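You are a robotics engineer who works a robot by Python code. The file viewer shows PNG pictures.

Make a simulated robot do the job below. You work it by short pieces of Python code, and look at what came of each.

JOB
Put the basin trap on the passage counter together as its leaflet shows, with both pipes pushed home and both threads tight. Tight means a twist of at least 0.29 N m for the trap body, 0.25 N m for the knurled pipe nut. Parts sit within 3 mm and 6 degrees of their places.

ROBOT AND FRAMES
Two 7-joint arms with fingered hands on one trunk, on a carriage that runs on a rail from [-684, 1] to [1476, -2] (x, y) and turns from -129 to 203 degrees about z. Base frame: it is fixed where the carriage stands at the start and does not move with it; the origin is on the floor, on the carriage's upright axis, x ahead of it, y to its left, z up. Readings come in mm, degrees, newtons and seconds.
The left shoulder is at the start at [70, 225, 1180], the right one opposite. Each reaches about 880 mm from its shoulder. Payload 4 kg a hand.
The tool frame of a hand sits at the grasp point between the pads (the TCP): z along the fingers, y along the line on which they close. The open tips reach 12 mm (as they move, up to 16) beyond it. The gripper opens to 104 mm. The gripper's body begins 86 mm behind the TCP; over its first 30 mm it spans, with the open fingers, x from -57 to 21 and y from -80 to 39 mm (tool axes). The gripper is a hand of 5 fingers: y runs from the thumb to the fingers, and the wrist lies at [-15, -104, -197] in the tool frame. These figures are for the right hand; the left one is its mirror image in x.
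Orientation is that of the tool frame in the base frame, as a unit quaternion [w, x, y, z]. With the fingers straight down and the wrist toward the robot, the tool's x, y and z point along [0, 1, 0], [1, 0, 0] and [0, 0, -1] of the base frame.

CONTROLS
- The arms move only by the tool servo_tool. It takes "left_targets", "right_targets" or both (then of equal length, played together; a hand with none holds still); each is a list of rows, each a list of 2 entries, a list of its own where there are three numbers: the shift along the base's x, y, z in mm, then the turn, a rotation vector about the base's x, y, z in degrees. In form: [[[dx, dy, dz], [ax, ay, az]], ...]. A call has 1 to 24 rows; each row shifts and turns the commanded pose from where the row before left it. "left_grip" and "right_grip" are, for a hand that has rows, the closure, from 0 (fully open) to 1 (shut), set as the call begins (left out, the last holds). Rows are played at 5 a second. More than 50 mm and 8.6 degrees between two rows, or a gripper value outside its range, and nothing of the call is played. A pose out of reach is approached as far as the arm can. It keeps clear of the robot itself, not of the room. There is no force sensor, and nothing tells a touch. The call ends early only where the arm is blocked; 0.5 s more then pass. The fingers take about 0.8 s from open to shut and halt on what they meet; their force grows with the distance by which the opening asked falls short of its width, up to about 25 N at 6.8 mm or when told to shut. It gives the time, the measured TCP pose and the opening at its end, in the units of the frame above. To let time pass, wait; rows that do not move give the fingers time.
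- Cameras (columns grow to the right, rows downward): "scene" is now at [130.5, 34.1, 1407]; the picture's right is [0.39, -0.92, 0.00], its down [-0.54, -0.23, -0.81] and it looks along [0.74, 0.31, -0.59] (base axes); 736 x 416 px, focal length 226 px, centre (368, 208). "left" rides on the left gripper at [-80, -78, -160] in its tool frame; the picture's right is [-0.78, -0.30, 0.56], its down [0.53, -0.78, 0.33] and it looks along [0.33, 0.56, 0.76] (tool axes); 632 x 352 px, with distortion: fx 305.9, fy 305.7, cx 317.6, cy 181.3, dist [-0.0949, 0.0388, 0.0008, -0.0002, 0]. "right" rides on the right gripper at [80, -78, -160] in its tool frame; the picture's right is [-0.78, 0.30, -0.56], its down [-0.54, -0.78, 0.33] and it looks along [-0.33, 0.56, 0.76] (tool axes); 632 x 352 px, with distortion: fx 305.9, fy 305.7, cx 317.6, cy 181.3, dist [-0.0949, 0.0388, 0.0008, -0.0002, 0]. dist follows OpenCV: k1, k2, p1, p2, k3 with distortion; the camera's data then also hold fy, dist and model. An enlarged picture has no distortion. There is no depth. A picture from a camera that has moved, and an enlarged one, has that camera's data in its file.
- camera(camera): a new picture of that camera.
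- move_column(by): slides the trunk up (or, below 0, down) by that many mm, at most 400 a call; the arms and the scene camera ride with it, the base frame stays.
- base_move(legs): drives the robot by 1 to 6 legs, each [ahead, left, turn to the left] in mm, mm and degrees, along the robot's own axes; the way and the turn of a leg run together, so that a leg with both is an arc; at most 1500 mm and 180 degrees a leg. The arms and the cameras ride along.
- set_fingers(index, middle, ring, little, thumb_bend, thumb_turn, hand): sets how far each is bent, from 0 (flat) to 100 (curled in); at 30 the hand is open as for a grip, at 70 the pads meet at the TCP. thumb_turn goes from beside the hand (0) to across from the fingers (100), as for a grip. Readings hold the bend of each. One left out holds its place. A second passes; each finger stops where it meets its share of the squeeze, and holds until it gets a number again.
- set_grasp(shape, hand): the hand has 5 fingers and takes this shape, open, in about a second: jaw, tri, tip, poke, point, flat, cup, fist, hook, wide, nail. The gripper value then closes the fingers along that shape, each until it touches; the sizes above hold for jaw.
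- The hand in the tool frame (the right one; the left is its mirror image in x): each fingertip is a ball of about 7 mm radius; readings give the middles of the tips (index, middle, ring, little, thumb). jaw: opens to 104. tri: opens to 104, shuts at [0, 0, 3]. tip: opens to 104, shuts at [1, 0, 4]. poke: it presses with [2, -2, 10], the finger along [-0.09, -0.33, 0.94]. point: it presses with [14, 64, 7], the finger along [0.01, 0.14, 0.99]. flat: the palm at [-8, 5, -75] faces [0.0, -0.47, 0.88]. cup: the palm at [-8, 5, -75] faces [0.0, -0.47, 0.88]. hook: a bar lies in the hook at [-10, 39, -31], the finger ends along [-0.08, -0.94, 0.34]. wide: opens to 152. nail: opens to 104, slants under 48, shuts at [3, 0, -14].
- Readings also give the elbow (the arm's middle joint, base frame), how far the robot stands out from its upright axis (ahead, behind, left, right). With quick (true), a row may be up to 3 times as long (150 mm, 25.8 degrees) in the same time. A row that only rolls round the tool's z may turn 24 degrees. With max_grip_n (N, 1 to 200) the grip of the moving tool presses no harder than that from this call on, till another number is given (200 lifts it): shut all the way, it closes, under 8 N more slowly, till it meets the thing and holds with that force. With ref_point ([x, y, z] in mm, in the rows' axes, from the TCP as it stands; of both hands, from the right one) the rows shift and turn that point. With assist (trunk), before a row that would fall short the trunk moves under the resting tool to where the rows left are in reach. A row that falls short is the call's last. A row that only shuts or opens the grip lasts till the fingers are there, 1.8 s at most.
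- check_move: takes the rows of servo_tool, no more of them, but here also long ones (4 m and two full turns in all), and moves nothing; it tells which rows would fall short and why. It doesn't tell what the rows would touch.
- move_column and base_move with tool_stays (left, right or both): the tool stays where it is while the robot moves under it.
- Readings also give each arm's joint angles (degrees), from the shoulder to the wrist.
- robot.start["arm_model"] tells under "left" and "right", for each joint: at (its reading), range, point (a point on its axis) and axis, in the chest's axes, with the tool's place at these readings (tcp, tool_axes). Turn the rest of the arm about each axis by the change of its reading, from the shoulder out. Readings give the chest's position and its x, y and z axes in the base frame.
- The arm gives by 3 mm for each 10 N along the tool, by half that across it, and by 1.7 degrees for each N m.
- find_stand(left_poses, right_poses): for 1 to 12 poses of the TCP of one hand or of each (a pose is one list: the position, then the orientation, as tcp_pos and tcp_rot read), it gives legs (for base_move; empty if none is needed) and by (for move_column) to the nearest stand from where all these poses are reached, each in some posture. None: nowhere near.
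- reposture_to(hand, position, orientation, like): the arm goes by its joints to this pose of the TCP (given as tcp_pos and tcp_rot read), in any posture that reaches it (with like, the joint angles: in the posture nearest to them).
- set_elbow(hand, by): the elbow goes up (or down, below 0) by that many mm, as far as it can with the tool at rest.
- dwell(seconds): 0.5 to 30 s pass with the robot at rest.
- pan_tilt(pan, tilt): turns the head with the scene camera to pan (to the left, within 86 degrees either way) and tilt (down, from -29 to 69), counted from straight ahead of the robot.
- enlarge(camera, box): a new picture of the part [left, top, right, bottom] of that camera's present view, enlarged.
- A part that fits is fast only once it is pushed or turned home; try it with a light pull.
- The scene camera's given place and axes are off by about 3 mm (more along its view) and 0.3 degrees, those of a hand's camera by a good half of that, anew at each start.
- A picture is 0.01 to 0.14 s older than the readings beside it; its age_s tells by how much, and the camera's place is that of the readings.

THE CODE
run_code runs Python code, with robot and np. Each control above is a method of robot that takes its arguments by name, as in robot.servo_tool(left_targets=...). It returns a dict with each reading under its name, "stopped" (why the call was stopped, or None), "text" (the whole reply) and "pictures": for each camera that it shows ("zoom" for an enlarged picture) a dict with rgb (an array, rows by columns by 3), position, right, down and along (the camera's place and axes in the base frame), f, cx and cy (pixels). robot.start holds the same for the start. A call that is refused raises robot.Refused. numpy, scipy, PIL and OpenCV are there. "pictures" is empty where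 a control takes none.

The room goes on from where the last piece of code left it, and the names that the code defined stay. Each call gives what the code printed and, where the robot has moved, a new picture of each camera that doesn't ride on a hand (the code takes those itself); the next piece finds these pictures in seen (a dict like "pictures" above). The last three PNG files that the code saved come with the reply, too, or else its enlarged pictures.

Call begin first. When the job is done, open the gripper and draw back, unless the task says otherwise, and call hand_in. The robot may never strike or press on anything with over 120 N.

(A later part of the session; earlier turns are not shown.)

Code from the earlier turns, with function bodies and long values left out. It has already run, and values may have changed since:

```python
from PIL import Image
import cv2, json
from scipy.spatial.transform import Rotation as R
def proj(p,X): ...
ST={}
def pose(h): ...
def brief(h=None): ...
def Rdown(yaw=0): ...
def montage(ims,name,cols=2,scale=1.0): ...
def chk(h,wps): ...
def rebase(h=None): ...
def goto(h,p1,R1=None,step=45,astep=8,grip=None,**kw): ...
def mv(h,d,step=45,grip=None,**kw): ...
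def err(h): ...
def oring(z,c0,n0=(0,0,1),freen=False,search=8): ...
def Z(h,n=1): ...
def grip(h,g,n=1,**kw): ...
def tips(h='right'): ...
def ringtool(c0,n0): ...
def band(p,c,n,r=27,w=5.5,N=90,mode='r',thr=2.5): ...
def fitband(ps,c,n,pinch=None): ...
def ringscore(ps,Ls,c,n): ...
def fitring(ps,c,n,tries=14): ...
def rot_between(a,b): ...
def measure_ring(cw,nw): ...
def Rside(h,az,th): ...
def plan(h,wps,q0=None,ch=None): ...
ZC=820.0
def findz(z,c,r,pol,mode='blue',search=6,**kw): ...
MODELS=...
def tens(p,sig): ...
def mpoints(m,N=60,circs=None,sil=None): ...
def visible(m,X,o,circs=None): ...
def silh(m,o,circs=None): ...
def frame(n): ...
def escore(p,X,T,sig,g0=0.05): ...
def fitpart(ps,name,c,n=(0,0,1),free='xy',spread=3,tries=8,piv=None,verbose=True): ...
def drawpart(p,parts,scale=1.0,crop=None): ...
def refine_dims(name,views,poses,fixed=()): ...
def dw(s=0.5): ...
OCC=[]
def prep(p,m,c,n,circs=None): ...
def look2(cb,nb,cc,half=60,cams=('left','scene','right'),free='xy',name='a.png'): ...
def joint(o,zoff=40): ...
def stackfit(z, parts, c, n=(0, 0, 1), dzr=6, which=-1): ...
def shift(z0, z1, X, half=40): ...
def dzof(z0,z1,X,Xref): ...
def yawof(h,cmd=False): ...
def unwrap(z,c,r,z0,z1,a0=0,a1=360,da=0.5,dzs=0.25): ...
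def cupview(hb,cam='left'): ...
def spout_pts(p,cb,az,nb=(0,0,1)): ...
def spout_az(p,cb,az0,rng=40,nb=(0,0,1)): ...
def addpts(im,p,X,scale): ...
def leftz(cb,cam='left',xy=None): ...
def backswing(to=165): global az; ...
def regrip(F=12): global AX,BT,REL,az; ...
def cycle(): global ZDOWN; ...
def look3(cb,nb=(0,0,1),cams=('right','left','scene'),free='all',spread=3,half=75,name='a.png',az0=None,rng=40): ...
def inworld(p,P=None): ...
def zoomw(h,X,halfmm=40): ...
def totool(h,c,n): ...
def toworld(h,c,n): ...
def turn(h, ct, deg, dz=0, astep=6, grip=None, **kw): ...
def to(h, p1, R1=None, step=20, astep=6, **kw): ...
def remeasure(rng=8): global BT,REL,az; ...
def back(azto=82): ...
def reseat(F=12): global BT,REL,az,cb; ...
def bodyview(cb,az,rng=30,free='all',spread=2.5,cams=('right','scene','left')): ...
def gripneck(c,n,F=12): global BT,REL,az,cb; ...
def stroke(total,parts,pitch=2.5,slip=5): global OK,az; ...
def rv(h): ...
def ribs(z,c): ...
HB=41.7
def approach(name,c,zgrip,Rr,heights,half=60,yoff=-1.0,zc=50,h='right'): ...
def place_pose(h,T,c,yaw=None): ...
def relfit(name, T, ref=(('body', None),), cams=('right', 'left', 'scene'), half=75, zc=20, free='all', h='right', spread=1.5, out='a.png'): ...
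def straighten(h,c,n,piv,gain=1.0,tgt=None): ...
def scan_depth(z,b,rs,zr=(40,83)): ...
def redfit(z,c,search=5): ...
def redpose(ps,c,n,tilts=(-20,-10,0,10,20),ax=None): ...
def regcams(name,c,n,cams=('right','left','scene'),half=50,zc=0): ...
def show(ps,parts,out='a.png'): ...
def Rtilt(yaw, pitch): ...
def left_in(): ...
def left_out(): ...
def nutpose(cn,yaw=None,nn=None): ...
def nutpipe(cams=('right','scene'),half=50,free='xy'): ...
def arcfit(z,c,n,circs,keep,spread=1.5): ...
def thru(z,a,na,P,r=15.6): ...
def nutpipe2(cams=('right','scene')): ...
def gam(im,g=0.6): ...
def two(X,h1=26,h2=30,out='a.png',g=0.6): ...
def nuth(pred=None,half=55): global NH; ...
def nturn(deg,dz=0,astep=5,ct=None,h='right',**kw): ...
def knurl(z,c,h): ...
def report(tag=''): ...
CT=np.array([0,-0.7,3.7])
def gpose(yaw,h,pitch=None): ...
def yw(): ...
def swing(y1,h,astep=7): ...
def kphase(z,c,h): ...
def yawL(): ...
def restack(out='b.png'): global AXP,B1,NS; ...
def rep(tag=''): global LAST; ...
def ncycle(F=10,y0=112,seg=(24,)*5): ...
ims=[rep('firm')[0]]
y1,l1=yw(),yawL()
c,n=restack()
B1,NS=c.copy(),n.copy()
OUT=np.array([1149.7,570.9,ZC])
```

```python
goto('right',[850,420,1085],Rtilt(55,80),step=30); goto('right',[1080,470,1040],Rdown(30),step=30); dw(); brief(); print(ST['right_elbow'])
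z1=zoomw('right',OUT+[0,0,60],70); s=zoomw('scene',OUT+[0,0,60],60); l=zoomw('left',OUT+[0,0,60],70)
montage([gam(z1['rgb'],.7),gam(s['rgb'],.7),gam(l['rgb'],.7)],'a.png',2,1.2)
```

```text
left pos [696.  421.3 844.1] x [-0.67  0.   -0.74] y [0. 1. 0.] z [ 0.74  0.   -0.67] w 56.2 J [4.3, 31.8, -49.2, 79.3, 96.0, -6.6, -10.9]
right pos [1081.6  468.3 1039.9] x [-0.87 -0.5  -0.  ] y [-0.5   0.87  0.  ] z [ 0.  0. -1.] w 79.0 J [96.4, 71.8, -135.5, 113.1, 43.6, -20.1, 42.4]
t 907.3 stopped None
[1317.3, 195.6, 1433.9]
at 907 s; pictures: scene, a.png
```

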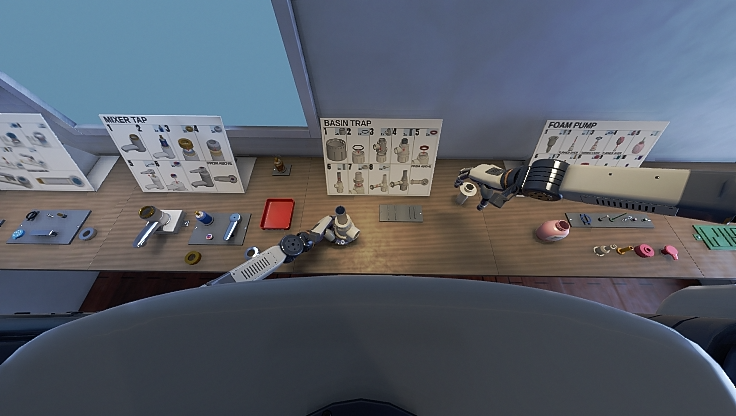

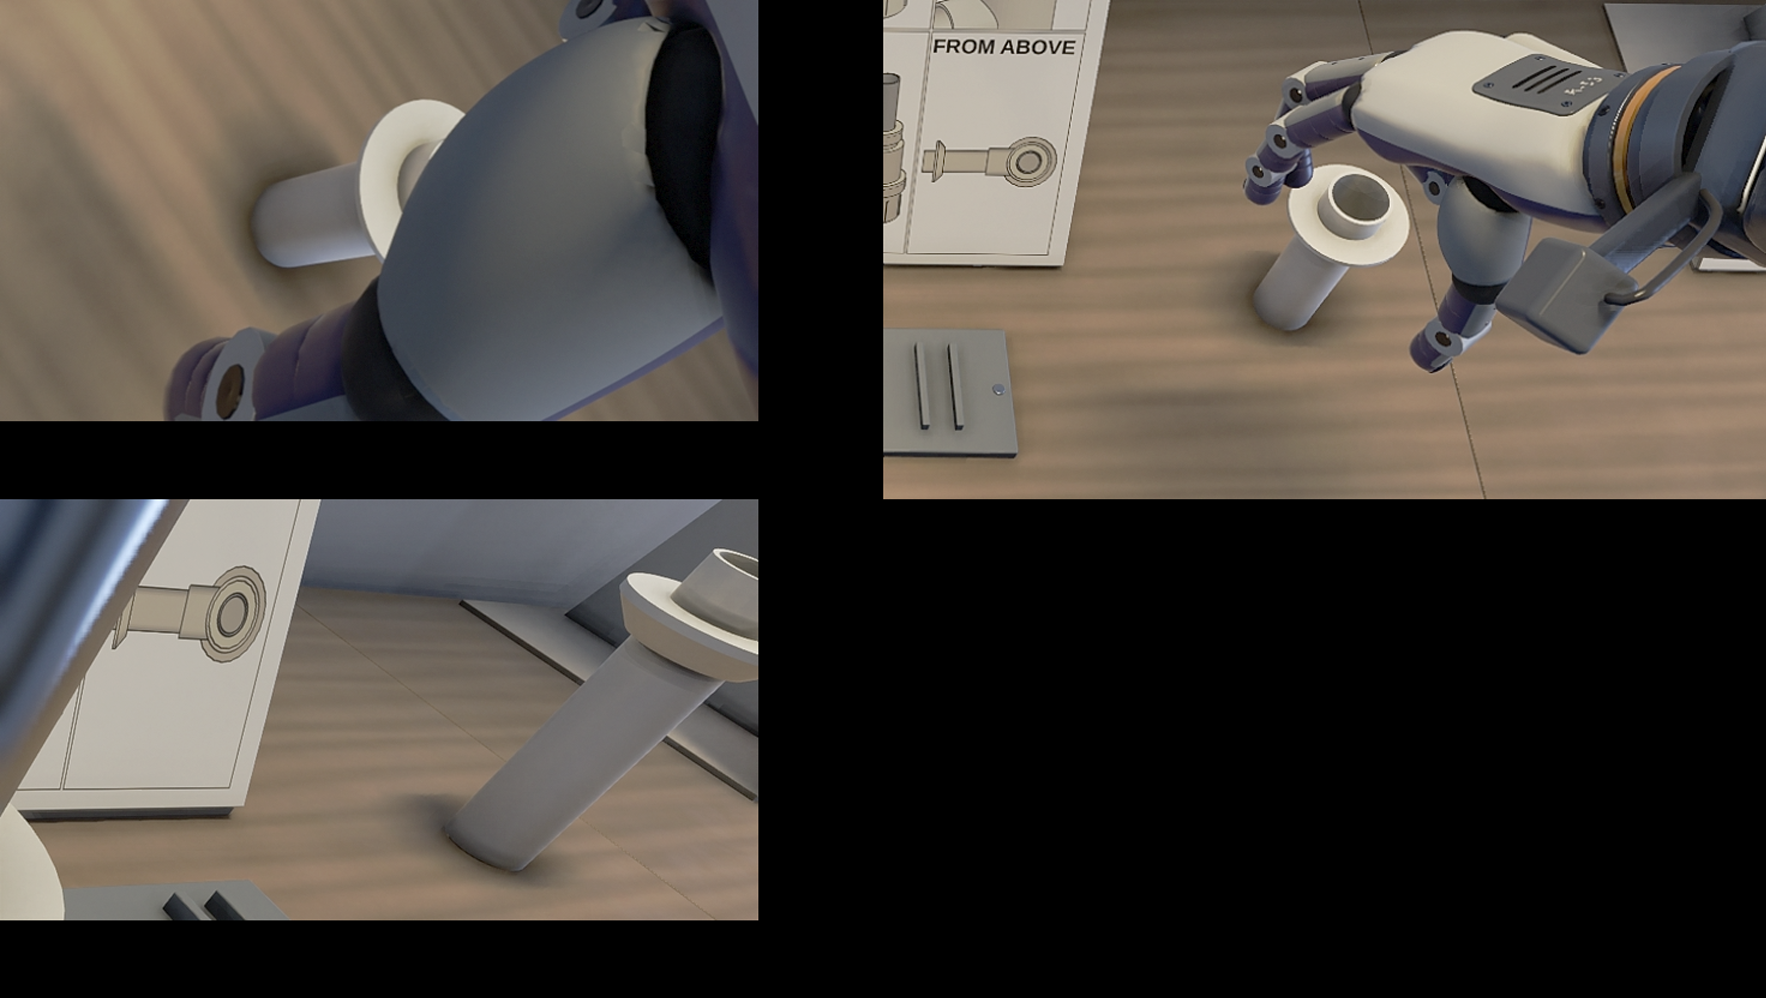

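```python
def Rax(az,roll=0): return Rside('right',az,0)*R.from_euler('z',roll,degrees=True)
SP=np.array([696,418,903.2])
for saz in (-36,-18,0):
    a=np.array([np.cos(np.radians(saz)),np.sin(np.radians(saz)),0])
    for roll in (0,25,-25):
        Rr=Rax(saz+180,roll); print('saz',saz,'roll',roll,'wrist',(SP+a*135+Rr.apply([-15,-104,-197])).round(0))
        rebase('right'); q=plan('right',[([1050,450,1080],Rdown(0)),(SP+a*200+[0,0,100],Rr),(SP+a*135,Rr)])
    rebase('left'); print('left'); plan('left',[(SP-a*60,Rside('left',saz,15)),(SP,Rside('left',saz,15))])
```

```text
saz -36 roll 0 wrist [903. 139. 888.]
[1050  450 1080] err 0.0 [ 48.  73. -77. 129.  27. -60.  72.] [1318.  167. 1360.]
[ 857.8   300.44 1003.2 ] err 0.0 [-43.   8. -15. 101.   1.  32.  85.] [1047. -144. 1176.]
[805.22 338.65 903.2 ] err 0.0 [-23.   8. -31.  71.  21.  45.  70.] [1039.  -42. 1117.]
saz -36 roll 25 wrist [905. 141. 934.]
[1050  450 1080] err 0.0 [ 48.  73. -77. 129.  27. -60.  72.] [1318.  167. 1360.]
[ 857.8   300.44 1003.2 ] err 0.0 [-46.  14. -18. 111.  21.  12.  87.] [1077. -151. 1190.]
[805.22 338.65 903.2 ] err 0.0 [-27.  12. -31.  85.  38.  25.  74.] [1060.  -62. 1128.]
saz -36 roll -25 wrist [913. 152. 846.]
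[1050  450 1080] err 0.0 [ 48.  73. -77. 129.  27. -60.  72.] [1318.  167. 1360.]
[ 857.8   300.44 1003.2 ] err 66.0 [  11.   41. -100.  106.  -95.  -88.  168.] [1210.  121. 1171.]
[805.22 338.65 903.2 ] err 182.6 [  19.   51. -100.   88.  -95.  -79.  168.] [1249.  145. 1215.]
left
[647.46 453.27 903.2 ] err 0.0 [ 33.  12. -15.  16.  99. -89. -51.] [ 481.  260. 1165.]
[696.  418.  903.2] err 0.0 [ 18.  11. -13.  42.  98. -83. -40.] [ 485.  185. 1123.]
saz -18 roll 0 wrist [980. 216. 888.]
[1050  450 1080] err 0.0 [ 48.  73. -77. 129.  27. -60.  72.] [1318.  167. 1360.]
[ 886.21  356.2  1003.2 ] err 0.0 [-22.  38. -34.  97.  25.  32.  84.] [1200.  -12. 1173.]
[824.39 376.28 903.2 ] err 0.0 [ -6.  25. -51.  69.  29.  44.  80.] [1131.   56. 1121.]
saz -18 roll 25 wrist [981. 220. 934.]
[1050  450 1080] err 0.0 [ 48.  73. -77. 129.  27. -60.  72.] [1318.  167. 1360.]
[ 886.21  356.2  1003.2 ] err 0.0 [-22.  44. -35. 107.  45.  13.  87.] [1229.   -6. 1195.]
[824.39 376.28 903.2 ] err 0.0 [ -5.  32. -55.  82.  49.  25.  84.] [1168.   60. 1139.]
saz -18 roll -25 wrist [985. 232. 846.]
[1050  450 1080] err 0.0 [ 48.  73. -77. 129.  27. -60.  72.] [1318.  167. 1360.]
[ 886.21  356.2  1003.2 ] err 0.0 [-20.  30. -29.  86.   6.  51.  79.] [1161.  -10. 1147.]
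[824.39 376.28 903.2 ] err 0.0 [ -3.  17. -43.  52.  11.  66.  73.] [1083.   71. 1105.]
left
[638.94 436.54 903.2 ] err 0.0 [  8.  17.  -8.  52. 107. -72. -37.] [ 454.  131. 1115.]
[696.  418.  903.2] err 0.0 [  3.  12.  -8.  60. 102. -67. -34.] [ 482.  103. 1104.]
saz 0 roll 0 wrist [1028.  314.  888.]
[1050  450 1080] err 0.0 [ 48.  73. -77. 129.  27. -60.  72.] [1318.  167. 1360.]
[ 896.   418.  1003.2] err 0.0 [ 19.  51. -76.  84.  36.  44.  95.] [1250.  155. 1219.]
[831.  418.  903.2] err 0.0 [ 17.  30. -75.  57.  28.  51.  97.] [1151.  167. 1146.]
saz 0 roll 25 wrist [1028.  317.  934.]
[1050  450 1080] err 0.0 [ 48.  73. -77. 129.  27. -60.  72.] [1318.  167. 1360.]
[ 896.   418.  1003.2] err 0.0 [-14.  29. -13.  94. 112. -39.  13.] [1163.   23. 1141.]
[831.  418.  903.2] err 0.0 [ -8.   9.  -8.  72. 104. -48.  -4.] [1054.   44. 1100.]
saz 0 roll -25 wrist [1028.  330.  846.]
[1050  450 1080] err 0.0 [ 48.  73. -77. 129.  27. -60.  72.] [1318.  167. 1360.]
[ 896.   418.  1003.2] err 0.0 [ 12.  41. -62.  71.  19.  61.  87.] [1210.  139. 1176.]
[831.  418.  903.2] err 0.0 [ 16.  17. -63.  33.  12.  76.  87.] [1082.  175. 1121.]
left
[636.  418.  903.2] err 0.0 [ -8.  14.  -2.  70. 110. -55. -35.] [ 469.   41. 1106.]
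[696.  418.  903.2] err 0.0 [ -8.   7.  -2.  72. 103. -51. -33.] [ 508.   35. 1099.]
at 907 s; pictures: none, as the robot has not moved
```

```python
rebase('left'); p,Rr=pose('left'); ct=Rr.inv().apply(np.array([B1[0],B1[1],p[2]])-p)
mv('left',[0,0,1.5],step=2); turn('left',ct,31,0,astep=3); mv('left',[0,0,-1.5],step=1); dw(); brief()
c,n=restack('a.png'); B1,NS=c.copy(),n.copy(); print('cup bottom',c-n*HB)
```

```text
left pos [695.2 422.3 846.5] x [-0.57 -0.34 -0.75] y [-0.51  0.86 -0.  ] z [ 0.64  0.38 -0.67] w 56.2 J [-20.2, -4.7, -6.0, 86.7, 27.2, -11.7, 24.0]
right pos [1081.5  468.3 1040. ] x [-0.87 -0.5  -0.01] y [-0.5   0.87  0.  ] z [ 0.    0.01 -1.  ] w 79.0 J [96.5, 71.8, -135.5, 113.1, 43.7, -20.1, 42.4]
t 912.7 stopped None
stk at [694.68 419.67 863.96] n [-0.087, -0.026, 0.996] score 0.39
cup bottom [698.31 420.76 822.43]
at 913 s; pictures: scene, a.png
```

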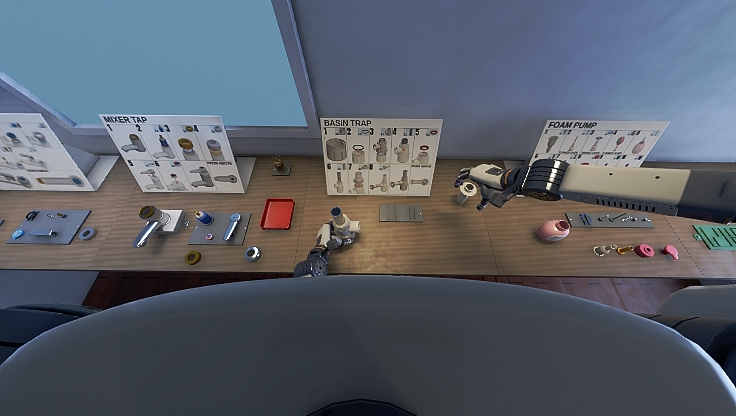

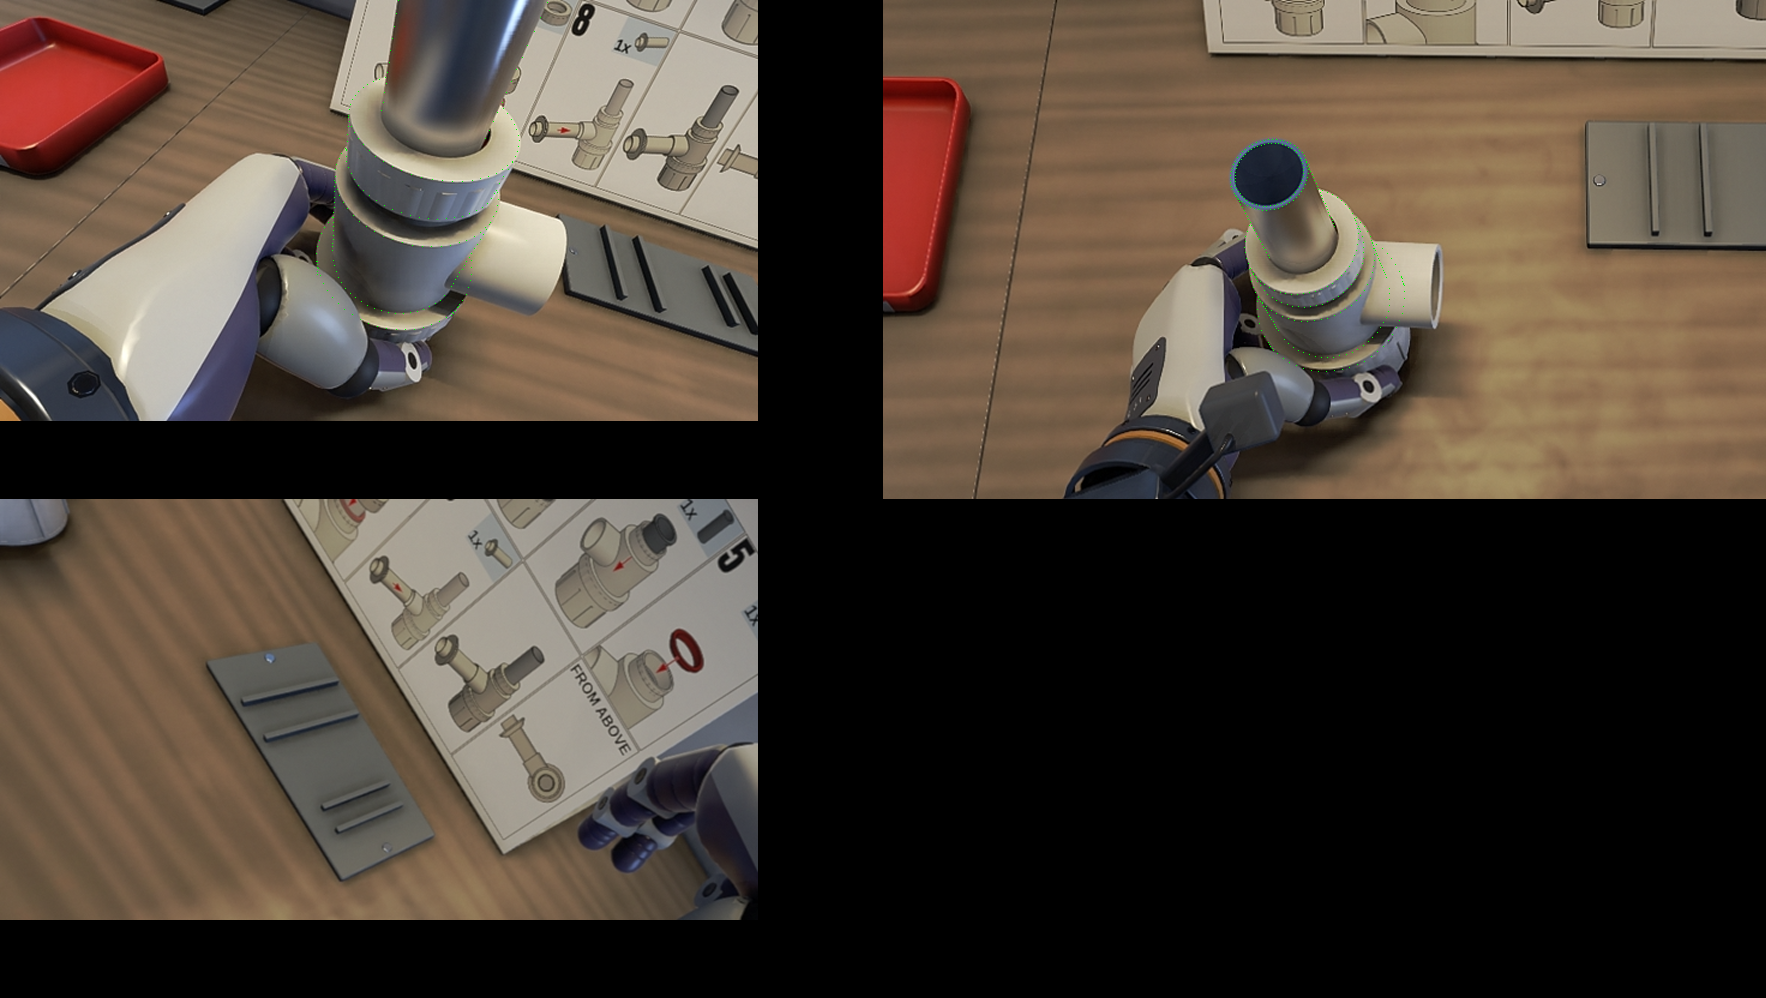

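```python
def restack(out='b.png',cams=('left','scene'),spread=1.3):
    ps=[zoomw(k,B1+NS*75,85 if k!='scene' else 60) for k in cams]; OCC.clear()
    c,n=fitpart(ps,'stk',B1,NS,free='all',spread=spread,tries=4)
    montage([drawpart(p,[('stk',c,n)],1.2) for p in ps],out,2); return c,n
mv('left',[0,0,-3],step=1); dw(); brief()
NS=np.array([-0.04,-0.01,1]); NS/=np.linalg.norm(NS); B1=np.array([696,420,862.5])
c,n=restack('a.png',spread=3); B1,NS=c.copy(),n.copy(); print('cup bottom',c-n*HB,err('left'))
```

```text
left pos [696.1 422.2 843.1] x [-0.57 -0.35 -0.74] y [-0.52  0.86 -0.  ] z [ 0.64  0.38 -0.67] w 56.6 J [-20.0, -3.7, -7.3, 86.1, 22.9, -10.5, 29.5]
right pos [1081.6  468.2 1040. ] x [-0.87 -0.5  -0.01] y [-0.5   0.87  0.  ] z [ 0.    0.01 -1.  ] w 79.0 J [96.5, 71.8, -135.5, 113.1, 43.7, -20.1, 42.4]
t 914.2 stopped None
stk at [696.91 420.05 862.01] n [-0.018, 0.001, 1.0] score 0.61
cup bottom [697.67 419.99 820.32] (array([1.71, 1.19, 2.  ]), array([-0.23, -0.39,  0.34]))
at 914 s; pictures: scene, a.png
```

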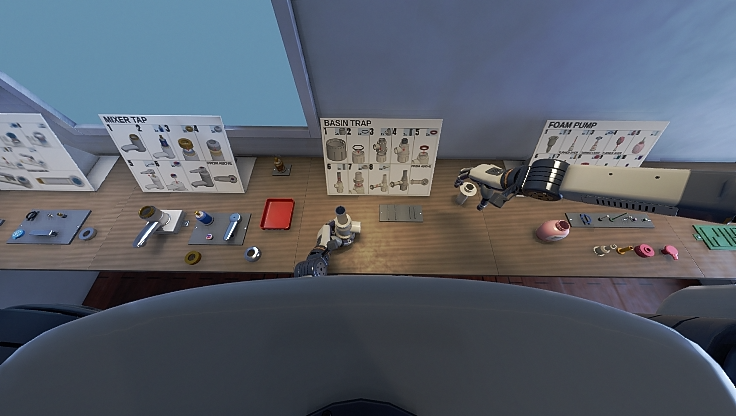

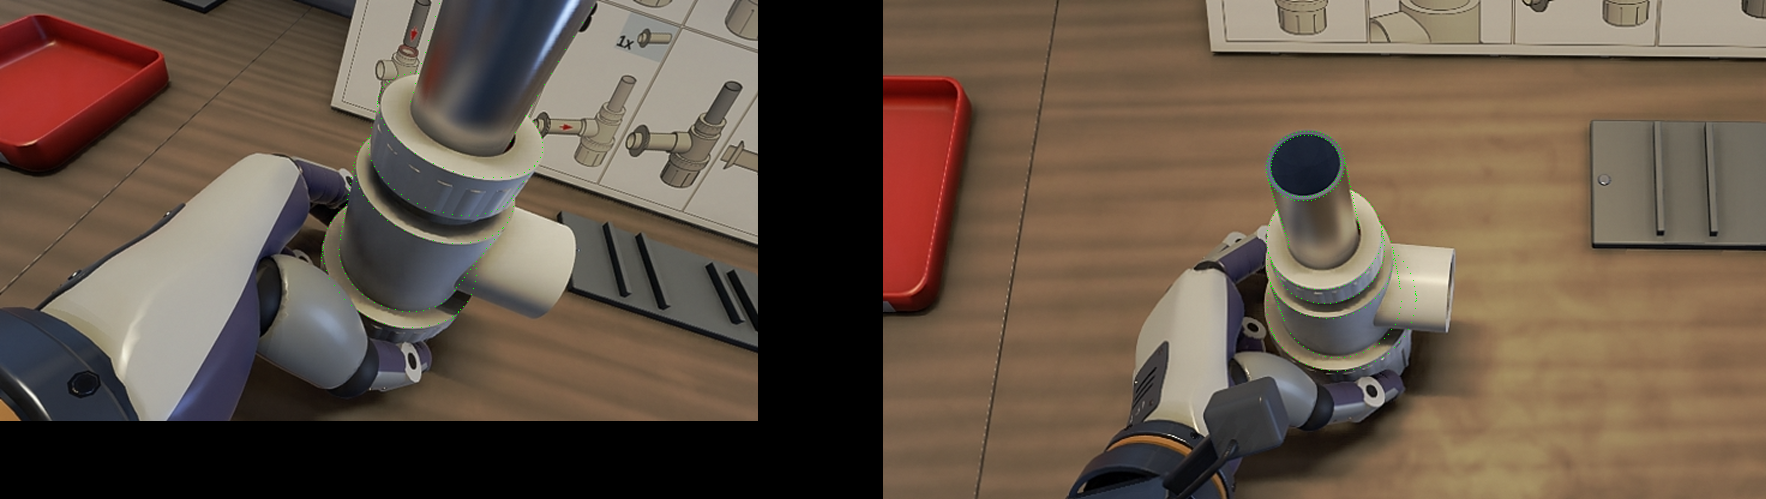

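```python
grip('left',1.0,2,max_grip_n=5); grip('left',0.36,2); grip('left',0.1,2); dw()
a31=np.array([np.cos(np.radians(31)),np.sin(np.radians(31)),0]); p=pose('left')[0]
to('left',p-a31*30+[0,0,12],step=10); goto('left',p-a31*75+[0,0,45],step=15); goto('left',[592,428,915],Rside('left',-5,15),step=15,astep=6); dw(); brief(); print(ST['left_elbow'])
NS=np.array([0,0,1.]); c,n=restack('a.png',spread=2); B1,NS=c.copy(),n.copy()
for k in ('left','scene'): print(spout_az(zoomw(k,B1+[20,0,42],65),B1,-5,12,np.array([0,0,1.])))
```

```text
left pos [593.1 429.9 913.6] x [-0.26  0.03 -0.97] y [0.09 1.   0.  ] z [ 0.96 -0.09 -0.26] w 93.8 J [29.6, 46.7, -89.4, 64.1, 27.2, 48.2, 100.0]
right pos [1082.2  467.3 1040.7] x [-0.87 -0.5  -0.  ] y [-0.5   0.87 -0.  ] z [ 0.  0. -1.] w 79.0 J [96.3, 71.8, -135.4, 113.2, 43.5, -20.2, 42.5]
t 922.7 stopped None
[312.5, 182.2, 1222.1]
stk at [695.85 419.84 861.97] n [-0.005, 0.002, 1.0] score 0.73
(-5.0, 0.21280954185368792)
(-5.5, 0.6667892891661749)
at 923 s; pictures: scene, a.png
```

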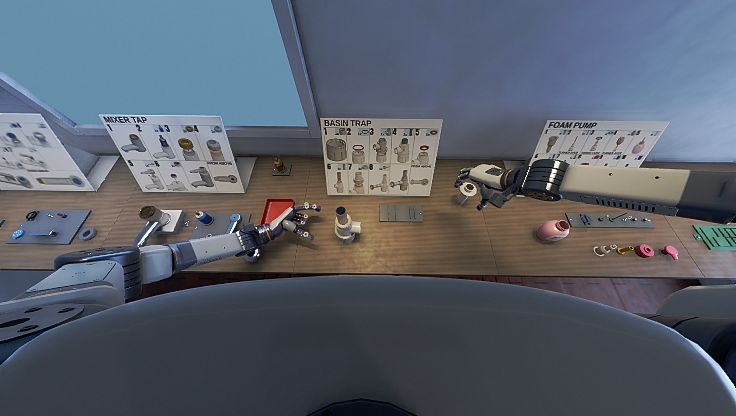

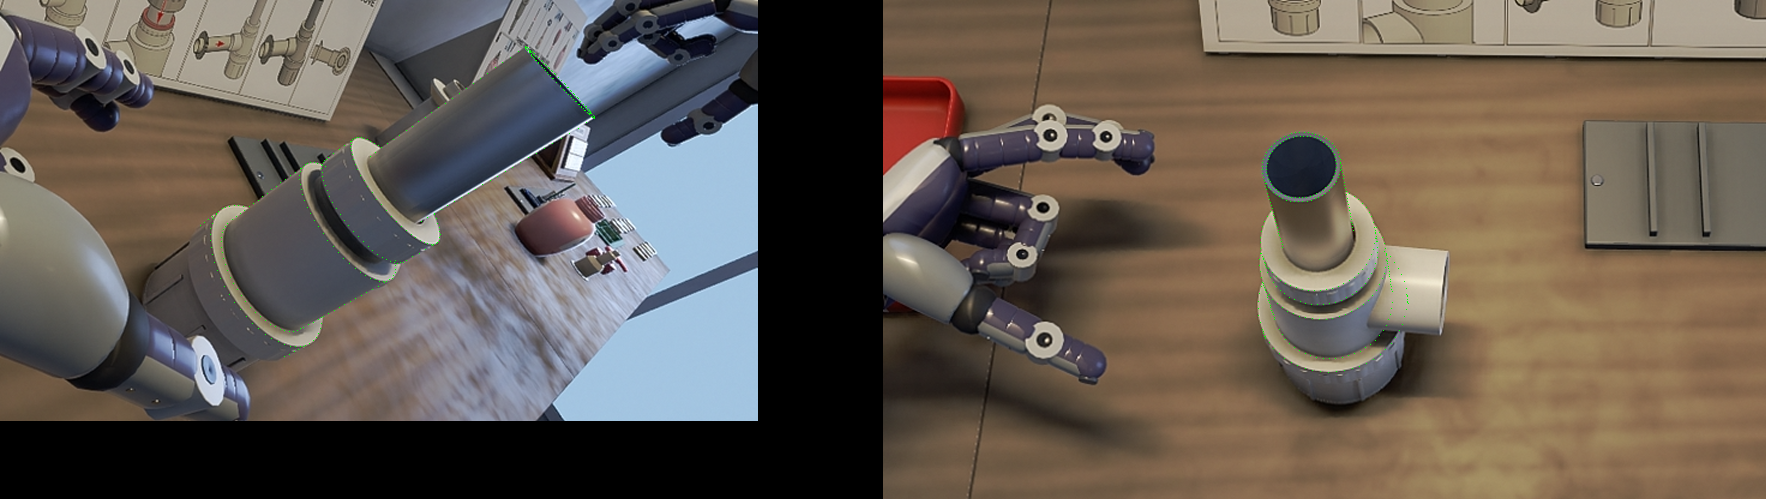

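```python
u=np.array([1,0,0.]); v=np.array([0,122,290.]); v/=np.linalg.norm(v); O=np.array([975,598,820.])+v*50
z=zoomw('right',O,45)
U,V=np.meshgrid(np.arange(-60,60,0.1),np.arange(45,-45,-0.1)); X=O+U[...,None]*u+V[...,None]*v; uv=proj(z,X.reshape(-1,3)).reshape(*U.shape,2).astype(np.float32)-0.5
im=cv2.remap(z['rgb'],uv[...,0],uv[...,1],cv2.INTER_CUBIC); Image.fromarray(gam(im,.7)).save('a.png')
```

```text
at 923 s; pictures: a.png
```

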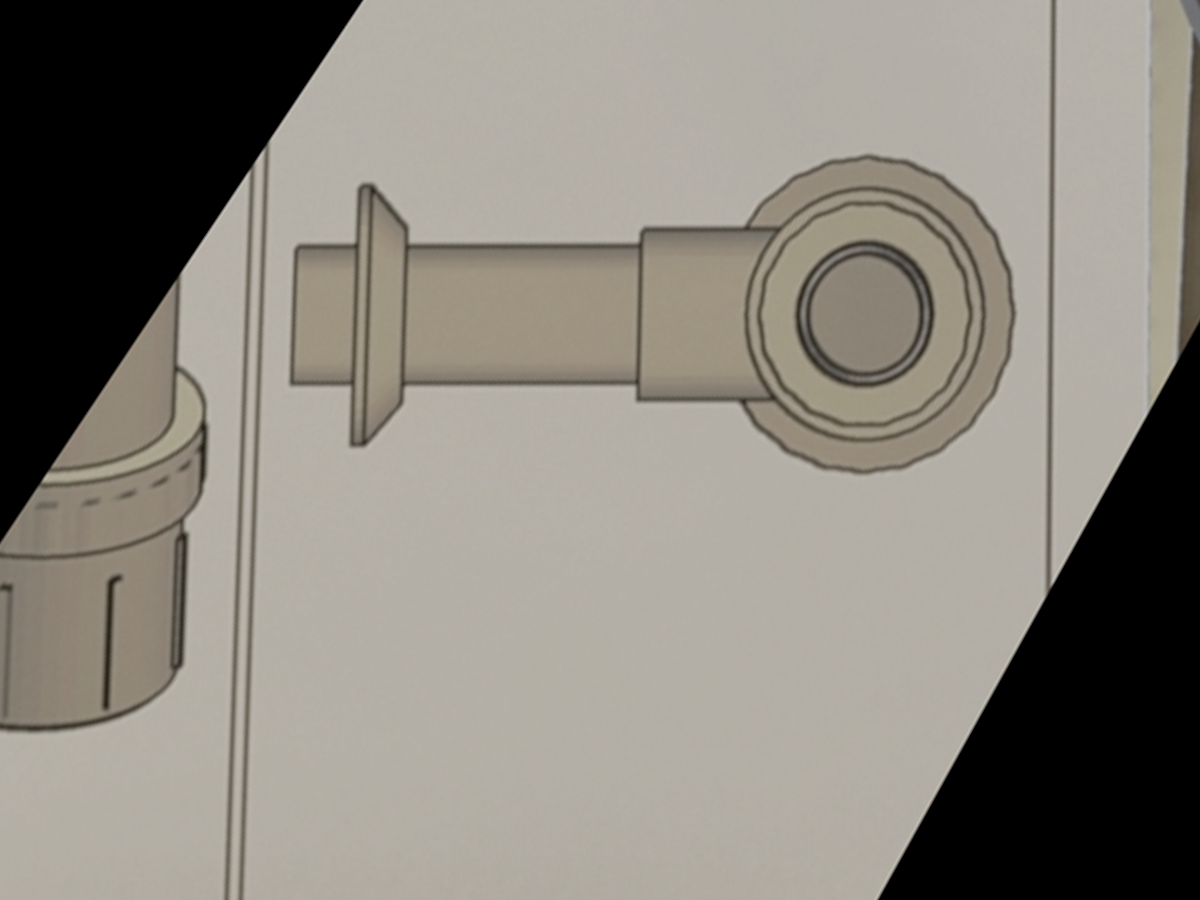

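```python
MODELS['out']=dict(circ=[[109,16.0],[109,14.0],[94.2,30.2],[91.3,30.2],[94.2,16.0],[82.1,20.4],[0,16.0]],sol=lambda c:[(0,c[0][0],c[0][1]),(c[3][0],c[2][0],c[2][1]),(c[5][0]+4.5,c[3][0],25),(c[5][0],c[5][0]+4.5,c[5][1])])
to('right',OUT+[0,-15,215],Rdown(40),step=25,grip=0.3); dw(); brief(); OCC.clear()
z1=zoomw('right',OUT+[0,0,70],60); s=zoomw('scene',OUT+[0,0,60],60)
c,n=fitpart(z1,'out',OUT,spread=2); c2,n2=fitpart(s,'out',OUT,spread=2); c3,n3=fitpart([z1,s],'out',OUT,spread=2,free='xyz')
montage([drawpart(z1,[('out',c,n)],1.3),drawpart(s,[('out',c2,n2)],1.2)],'a.png',2)
```

```text
left pos [590.9 429.8 912.8] x [-0.26  0.03 -0.97] y [0.09 1.   0.  ] z [ 0.96 -0.08 -0.26] w 93.8 J [29.8, 46.8, -89.7, 64.3, 27.5, 48.2, 99.9]
right pos [1146.1  558.9 1037.1] x [-0.77 -0.64  0.  ] y [-0.64  0.77  0.  ] z [-0. -0. -1.] w 73.9 J [86.4, 65.0, -121.2, 84.8, 122.4, -23.1, -44.2]
t 924.9 stopped None
out at [1149.43  571.69  820.  ] n [0.0, 0.0, 1.0] score 0.72
out at [1149.25  571.16  820.  ] n [0.0, 0.0, 1.0] score 0.76
out at [1149.52  571.85  819.29] n [0.0, 0.0, 1.0] score 0.73
at 925 s; pictures: scene, a.png
```

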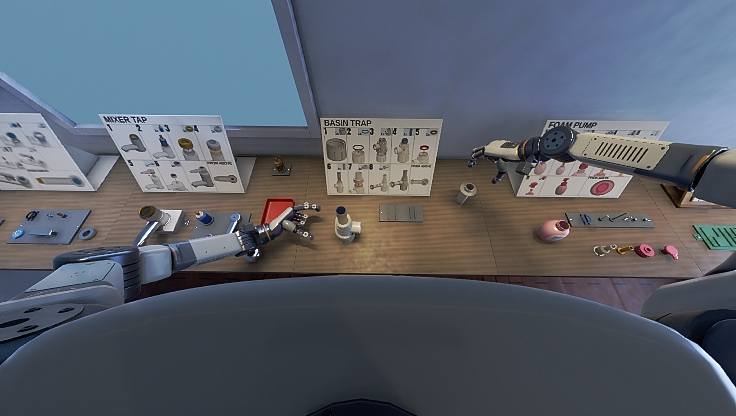

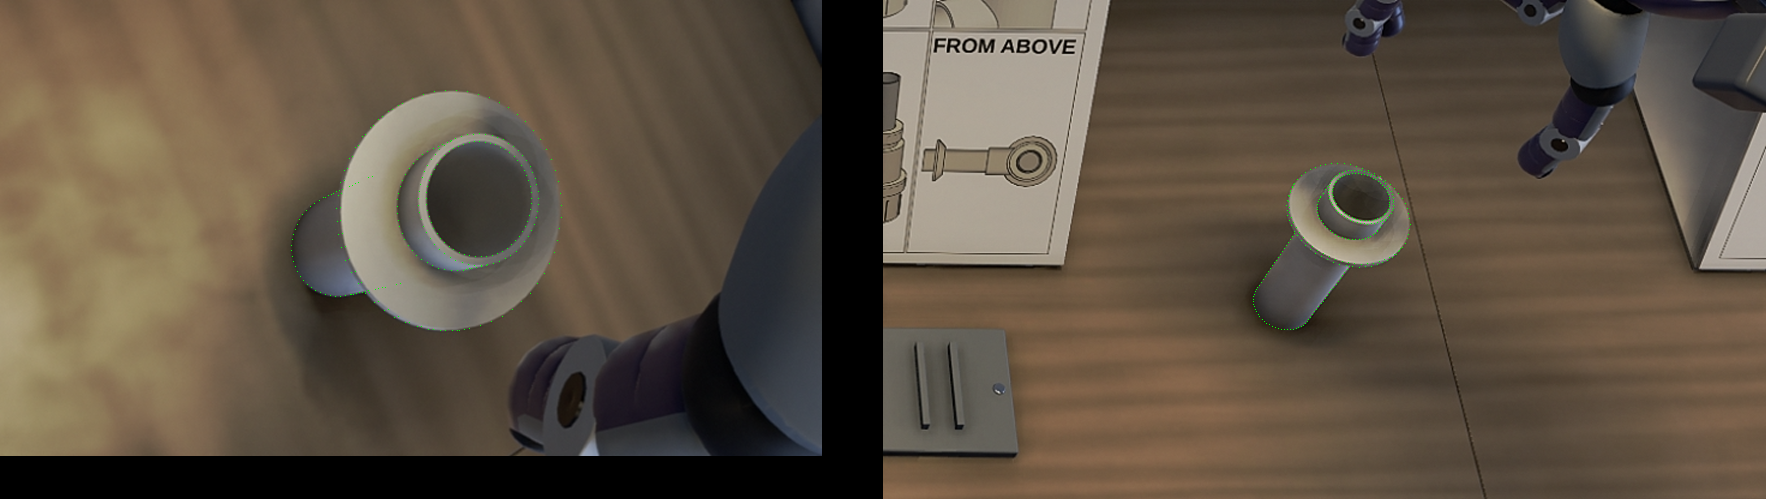

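```python
OUT=c.copy(); grip('right',0.5,1); Ro=Rdown(40)
c,ims=approach('out',OUT,108.5,Ro,(45,18),half=55,yoff=-1.3,zc=80)
print(pose('right')[0]); montage(ims,'a.png',2)
```

```text
out at [1149.12  571.03  820.  ] n [0.0, 0.0, 1.0] score 0.69
out at [1151.26  571.64  820.  ] n [0.0, 0.0, 1.0] score 0.67
in tool [  1.65  -1.17 126.19]
[1151.8  572.8  946.2]
at 930 s; pictures: scene, a.png
```

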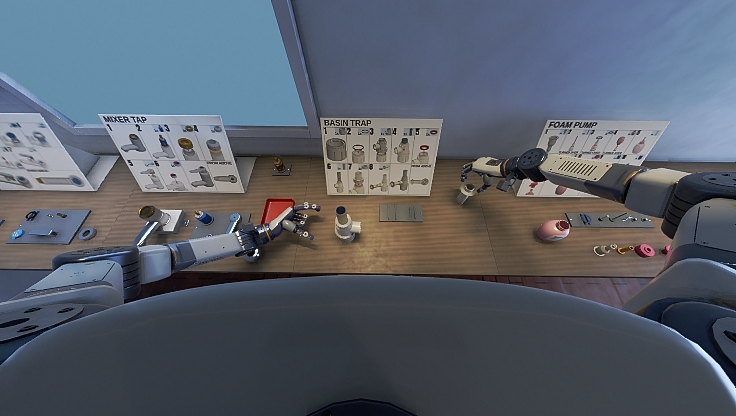

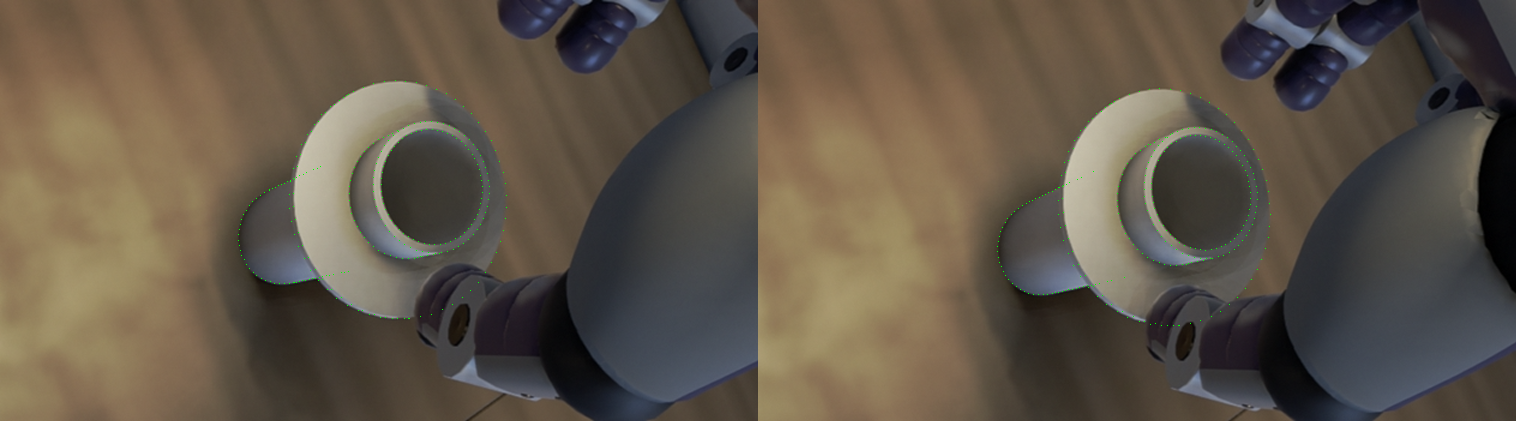

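```python
rebase('right'); mv('right',[-0.8,-0.7,-17.2],step=6); dw(); brief(); OCC.clear()
z=zoomw('right',OUT+[0,0,85],50); c,n=fitpart(z,'out',OUT,spread=1.5,tries=3); print(totool('right',c+n*104,n))
s=zoomw('scene',OUT+[0,0,85],45)
montage([drawpart(z,[('out',c,n)],1.3),s['rgb']],'a.png',2)
```

```text
left pos [591.  430.  912.7] x [-0.26  0.03 -0.97] y [0.09 1.   0.  ] z [ 0.96 -0.08 -0.26] w 93.8 J [29.8, 46.9, -89.7, 64.4, 27.5, 48.1, 99.8]
right pos [1148.   572.   928.8] x [-0.77 -0.64 -0.  ] y [-0.64  0.77  0.  ] z [-0.    0.01 -1.  ] w 52.1 J [62.7, 55.2, -105.0, 66.1, 136.8, -21.4, -65.9]
t 931.7 stopped None
out at [1148.99  571.28  820.  ] n [0.0, 0.0, 1.0] score 0.64
(array([-0.28, -1.22,  4.8 ]), array([-0.,  0., -1.]))
at 932 s; pictures: scene, a.png
```

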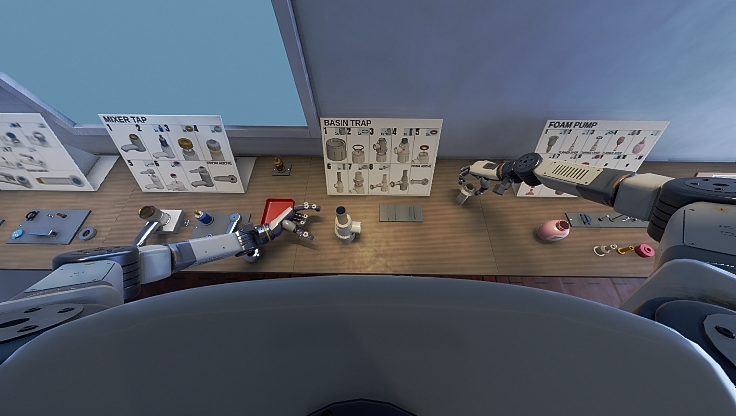

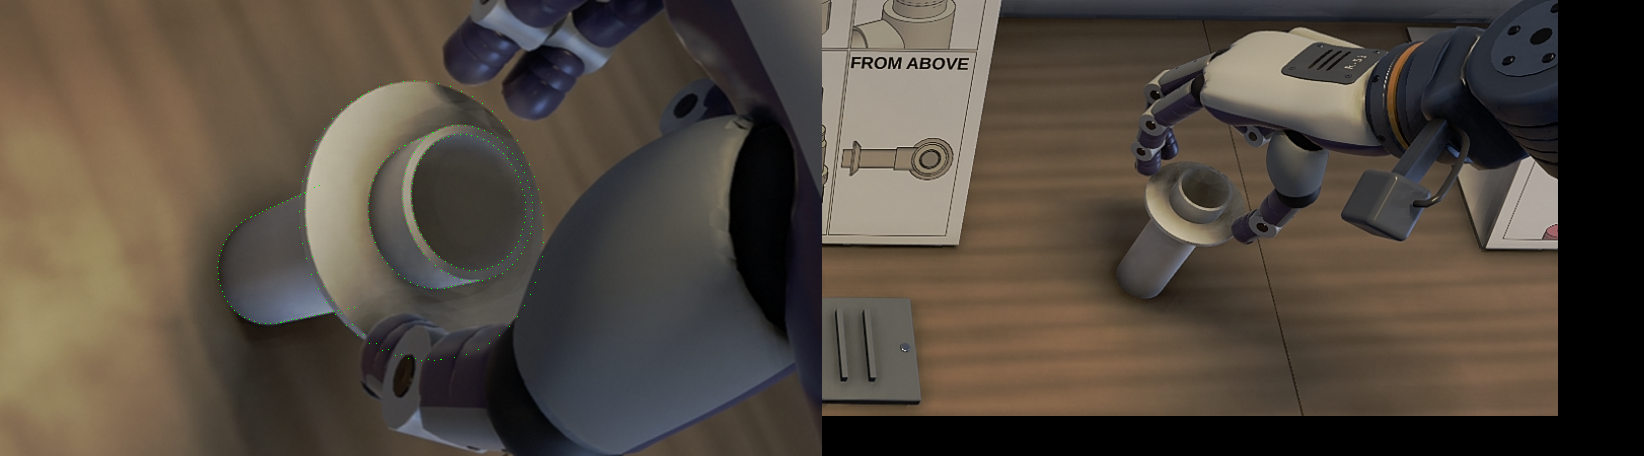

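```python
grip('right',0.62,1,max_grip_n=4); grip('right',1.0,2,max_grip_n=4); dw(); print(ST['right_grip_width'],tips('right')[[0,1,4]])
rebase('right'); mv('right',[0,0,-3.5],step=1.2); dw(); print(pose('right')[0],err('right'))
grip('right',1.0,2,max_grip_n=18); dw(); brief(); print(tips('right')[[0,1,4]])
OCC.clear(); z=zoomw('right',OUT+[0,0,70],55); s=zoomw('scene',OUT+[0,0,70],45); c,n=fitpart([z,s],'out',OUT,spread=1.5,tries=3,free='all'); TO=totool('right',c,n); print(TO)
montage([drawpart(z,[('out',c,n)],1.3),drawpart(s,[('out',c,n)],1.2)],'a.png',2)
```

```text
24.5 [[  9.3  19.4   4.3]
 [ -9.   19.    3.9]
 [ -0.6 -22.6   3.3]]
[1148.4  573.4  928.5] (array([0.2, 1.5, 3. ]), array([-0.04,  0.11, -0.11]))
left pos [590.8 429.6 912.9] x [-0.26  0.03 -0.97] y [0.09 1.   0.  ] z [ 0.96 -0.08 -0.26] w 93.8 J [29.8, 46.9, -89.7, 64.4, 27.5, 48.1, 99.9]
right pos [1148.4  573.4  928.1] x [-0.77 -0.64 -0.  ] y [-0.64  0.77  0.01] z [-0.    0.01 -1.  ] w 24.0 J [62.4, 54.9, -104.6, 65.4, 136.9, -21.7, -66.2]
t 937.3 stopped None
[[  8.5  18.4   4.3]
 [ -9.   19.    3.9]
 [  1.8 -19.6   3.5]]
out at [1148.58  571.86  819.63] n [-0.012, 0.022, 1.0] score 0.65
(array([  1.07,  -1.91, 108.46]), array([-0.01,  0.03, -1.  ]))
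at 937 s; pictures: scene, a.png
```

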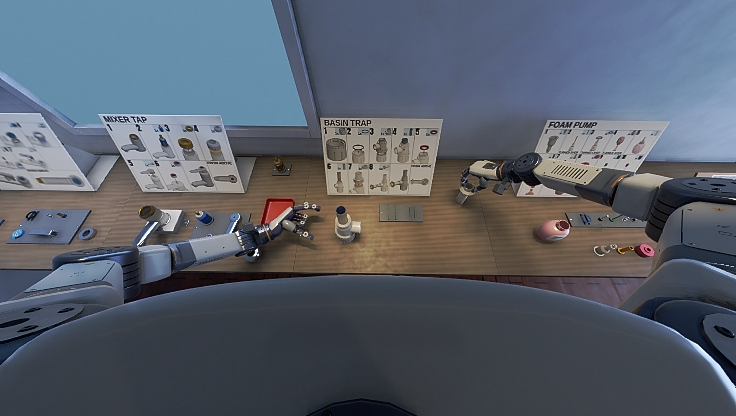

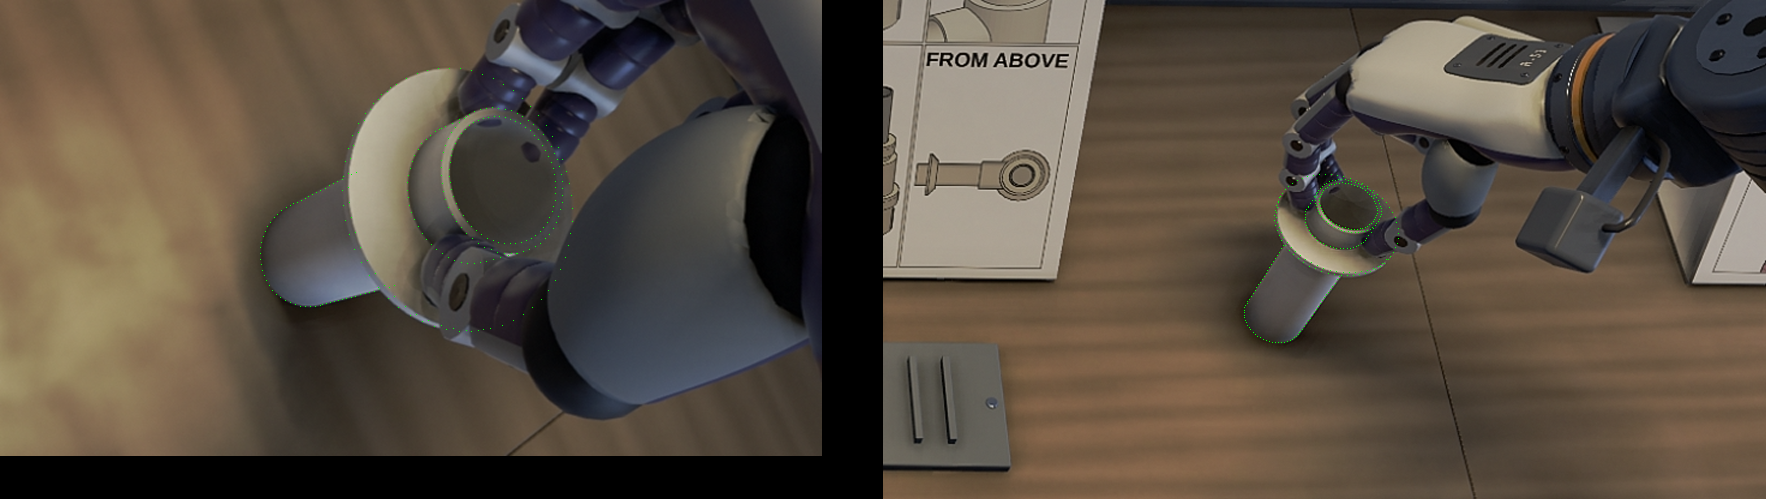

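```python
grip('right',1.0,1,max_grip_n=15); to('right',pose('right')[0]+[0,0,30],step=8); dw()
def outfit(cams=('right','scene'),half=60,spread=1.5,out='a.png',free='all',T=None,occ=()):
    c,n=toworld('right',*(TO if T is None else T)); OCC[:]=list(occ); ps=[zoomw(k,c+n*58,half if k!='scene' else 50) for k in cams]
    c,n=fitpart(ps,'out',c,n,spread=spread,tries=4,free=free); montage([drawpart(p,[('out',c,n)],1.25) for p in ps],out,2); T=totool('right',c,n); print('in tool',T[0],T[1].round(3).tolist()); return c,n,T
c,n,TO=outfit(); brief()
SAZ=-5.5; AS=np.array([np.cos(np.radians(SAZ)),np.sin(np.radians(SAZ)),0]); SP=np.array([B1[0],B1[1],903.2])
for roll in (10,25):
    W=[([1120,500,1050],Rdown(20)),([1060,430,1040],Rax(SAZ+180,roll)),(SP+AS*200+[0,0,30],Rax(SAZ+180,roll)),(SP+AS*138,Rax(SAZ+180,roll))]
    rebase('right'); plan('right',W); chk('right',W)
```

```text
out at [1149.32  570.06  846.77] n [-0.005, 0.03, 1.0] score 0.65
in tool [  1.12  -2.04 110.12] [-0.015, 0.032, -0.999]
left pos [591.  430.  912.8] x [-0.26  0.03 -0.97] y [0.09 1.   0.  ] z [ 0.96 -0.08 -0.26] w 93.8 J [29.8, 46.9, -89.7, 64.5, 27.5, 48.1, 99.9]
right pos [1149.3  571.8  956.9] x [-0.77 -0.64 -0.  ] y [-0.64  0.77  0.01] z [-0.  0. -1.] w 22.9 J [67.8, 58.1, -108.4, 71.2, 132.5, -21.4, -59.8]
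t 939.8 stopped None
[1120  500 1050] err 0.0 [ 60.  76. -89. 108.  54. -31.  30.] [1326.  163. 1385.]
[1060  430 1040] err 0.0 [-13.  21.  20.  84. 112. -68.  -2.] [1129.   19. 1123.]
[894.93 400.67 933.2 ] err 0.0 [-14.   3.  10.  76. 106. -60. -20.] [1024.    7. 1101.]
[833.21 406.61 903.2 ] err 0.0 [-11.  -1.   6.  68. 106. -56. -28.] [ 996.   26. 1097.]
every row is in reach
right fingertips at the last pose, as now bent (base frame): [[831.0, 428.0, 908.0], [831.0, 424.0, 891.0], [897.0, 393.0, 879.0], [902.0, 389.0, 867.0], [828.0, 388.0, 905.0]]
[1120  500 1050] err 0.0 [ 60.  76. -89. 108.  54. -31.  30.] [1326.  163. 1385.]
[1060  430 1040] err 0.0 [-16.  28.  15.  89. 109. -62.  17.] [1165.    9. 1143.]
[894.93 400.67 933.2 ] err 0.0 [-17.   9.   4.  83.  99. -52.   3.] [1055.   -4. 1107.]
[833.21 406.61 903.2 ] err 0.0 [-13.   4.  -2.  76. 100. -47.  -4.] [1026.   13. 1100.]
every row is in reach
right fingertips at the last pose, as now bent (base frame): [[831.0, 428.0, 903.0], [830.0, 420.0, 887.0], [897.0, 387.0, 881.0], [901.0, 381.0, 871.0], [829.0, 389.0, 910.0]]
at 940 s; pictures: scene, a.png
```

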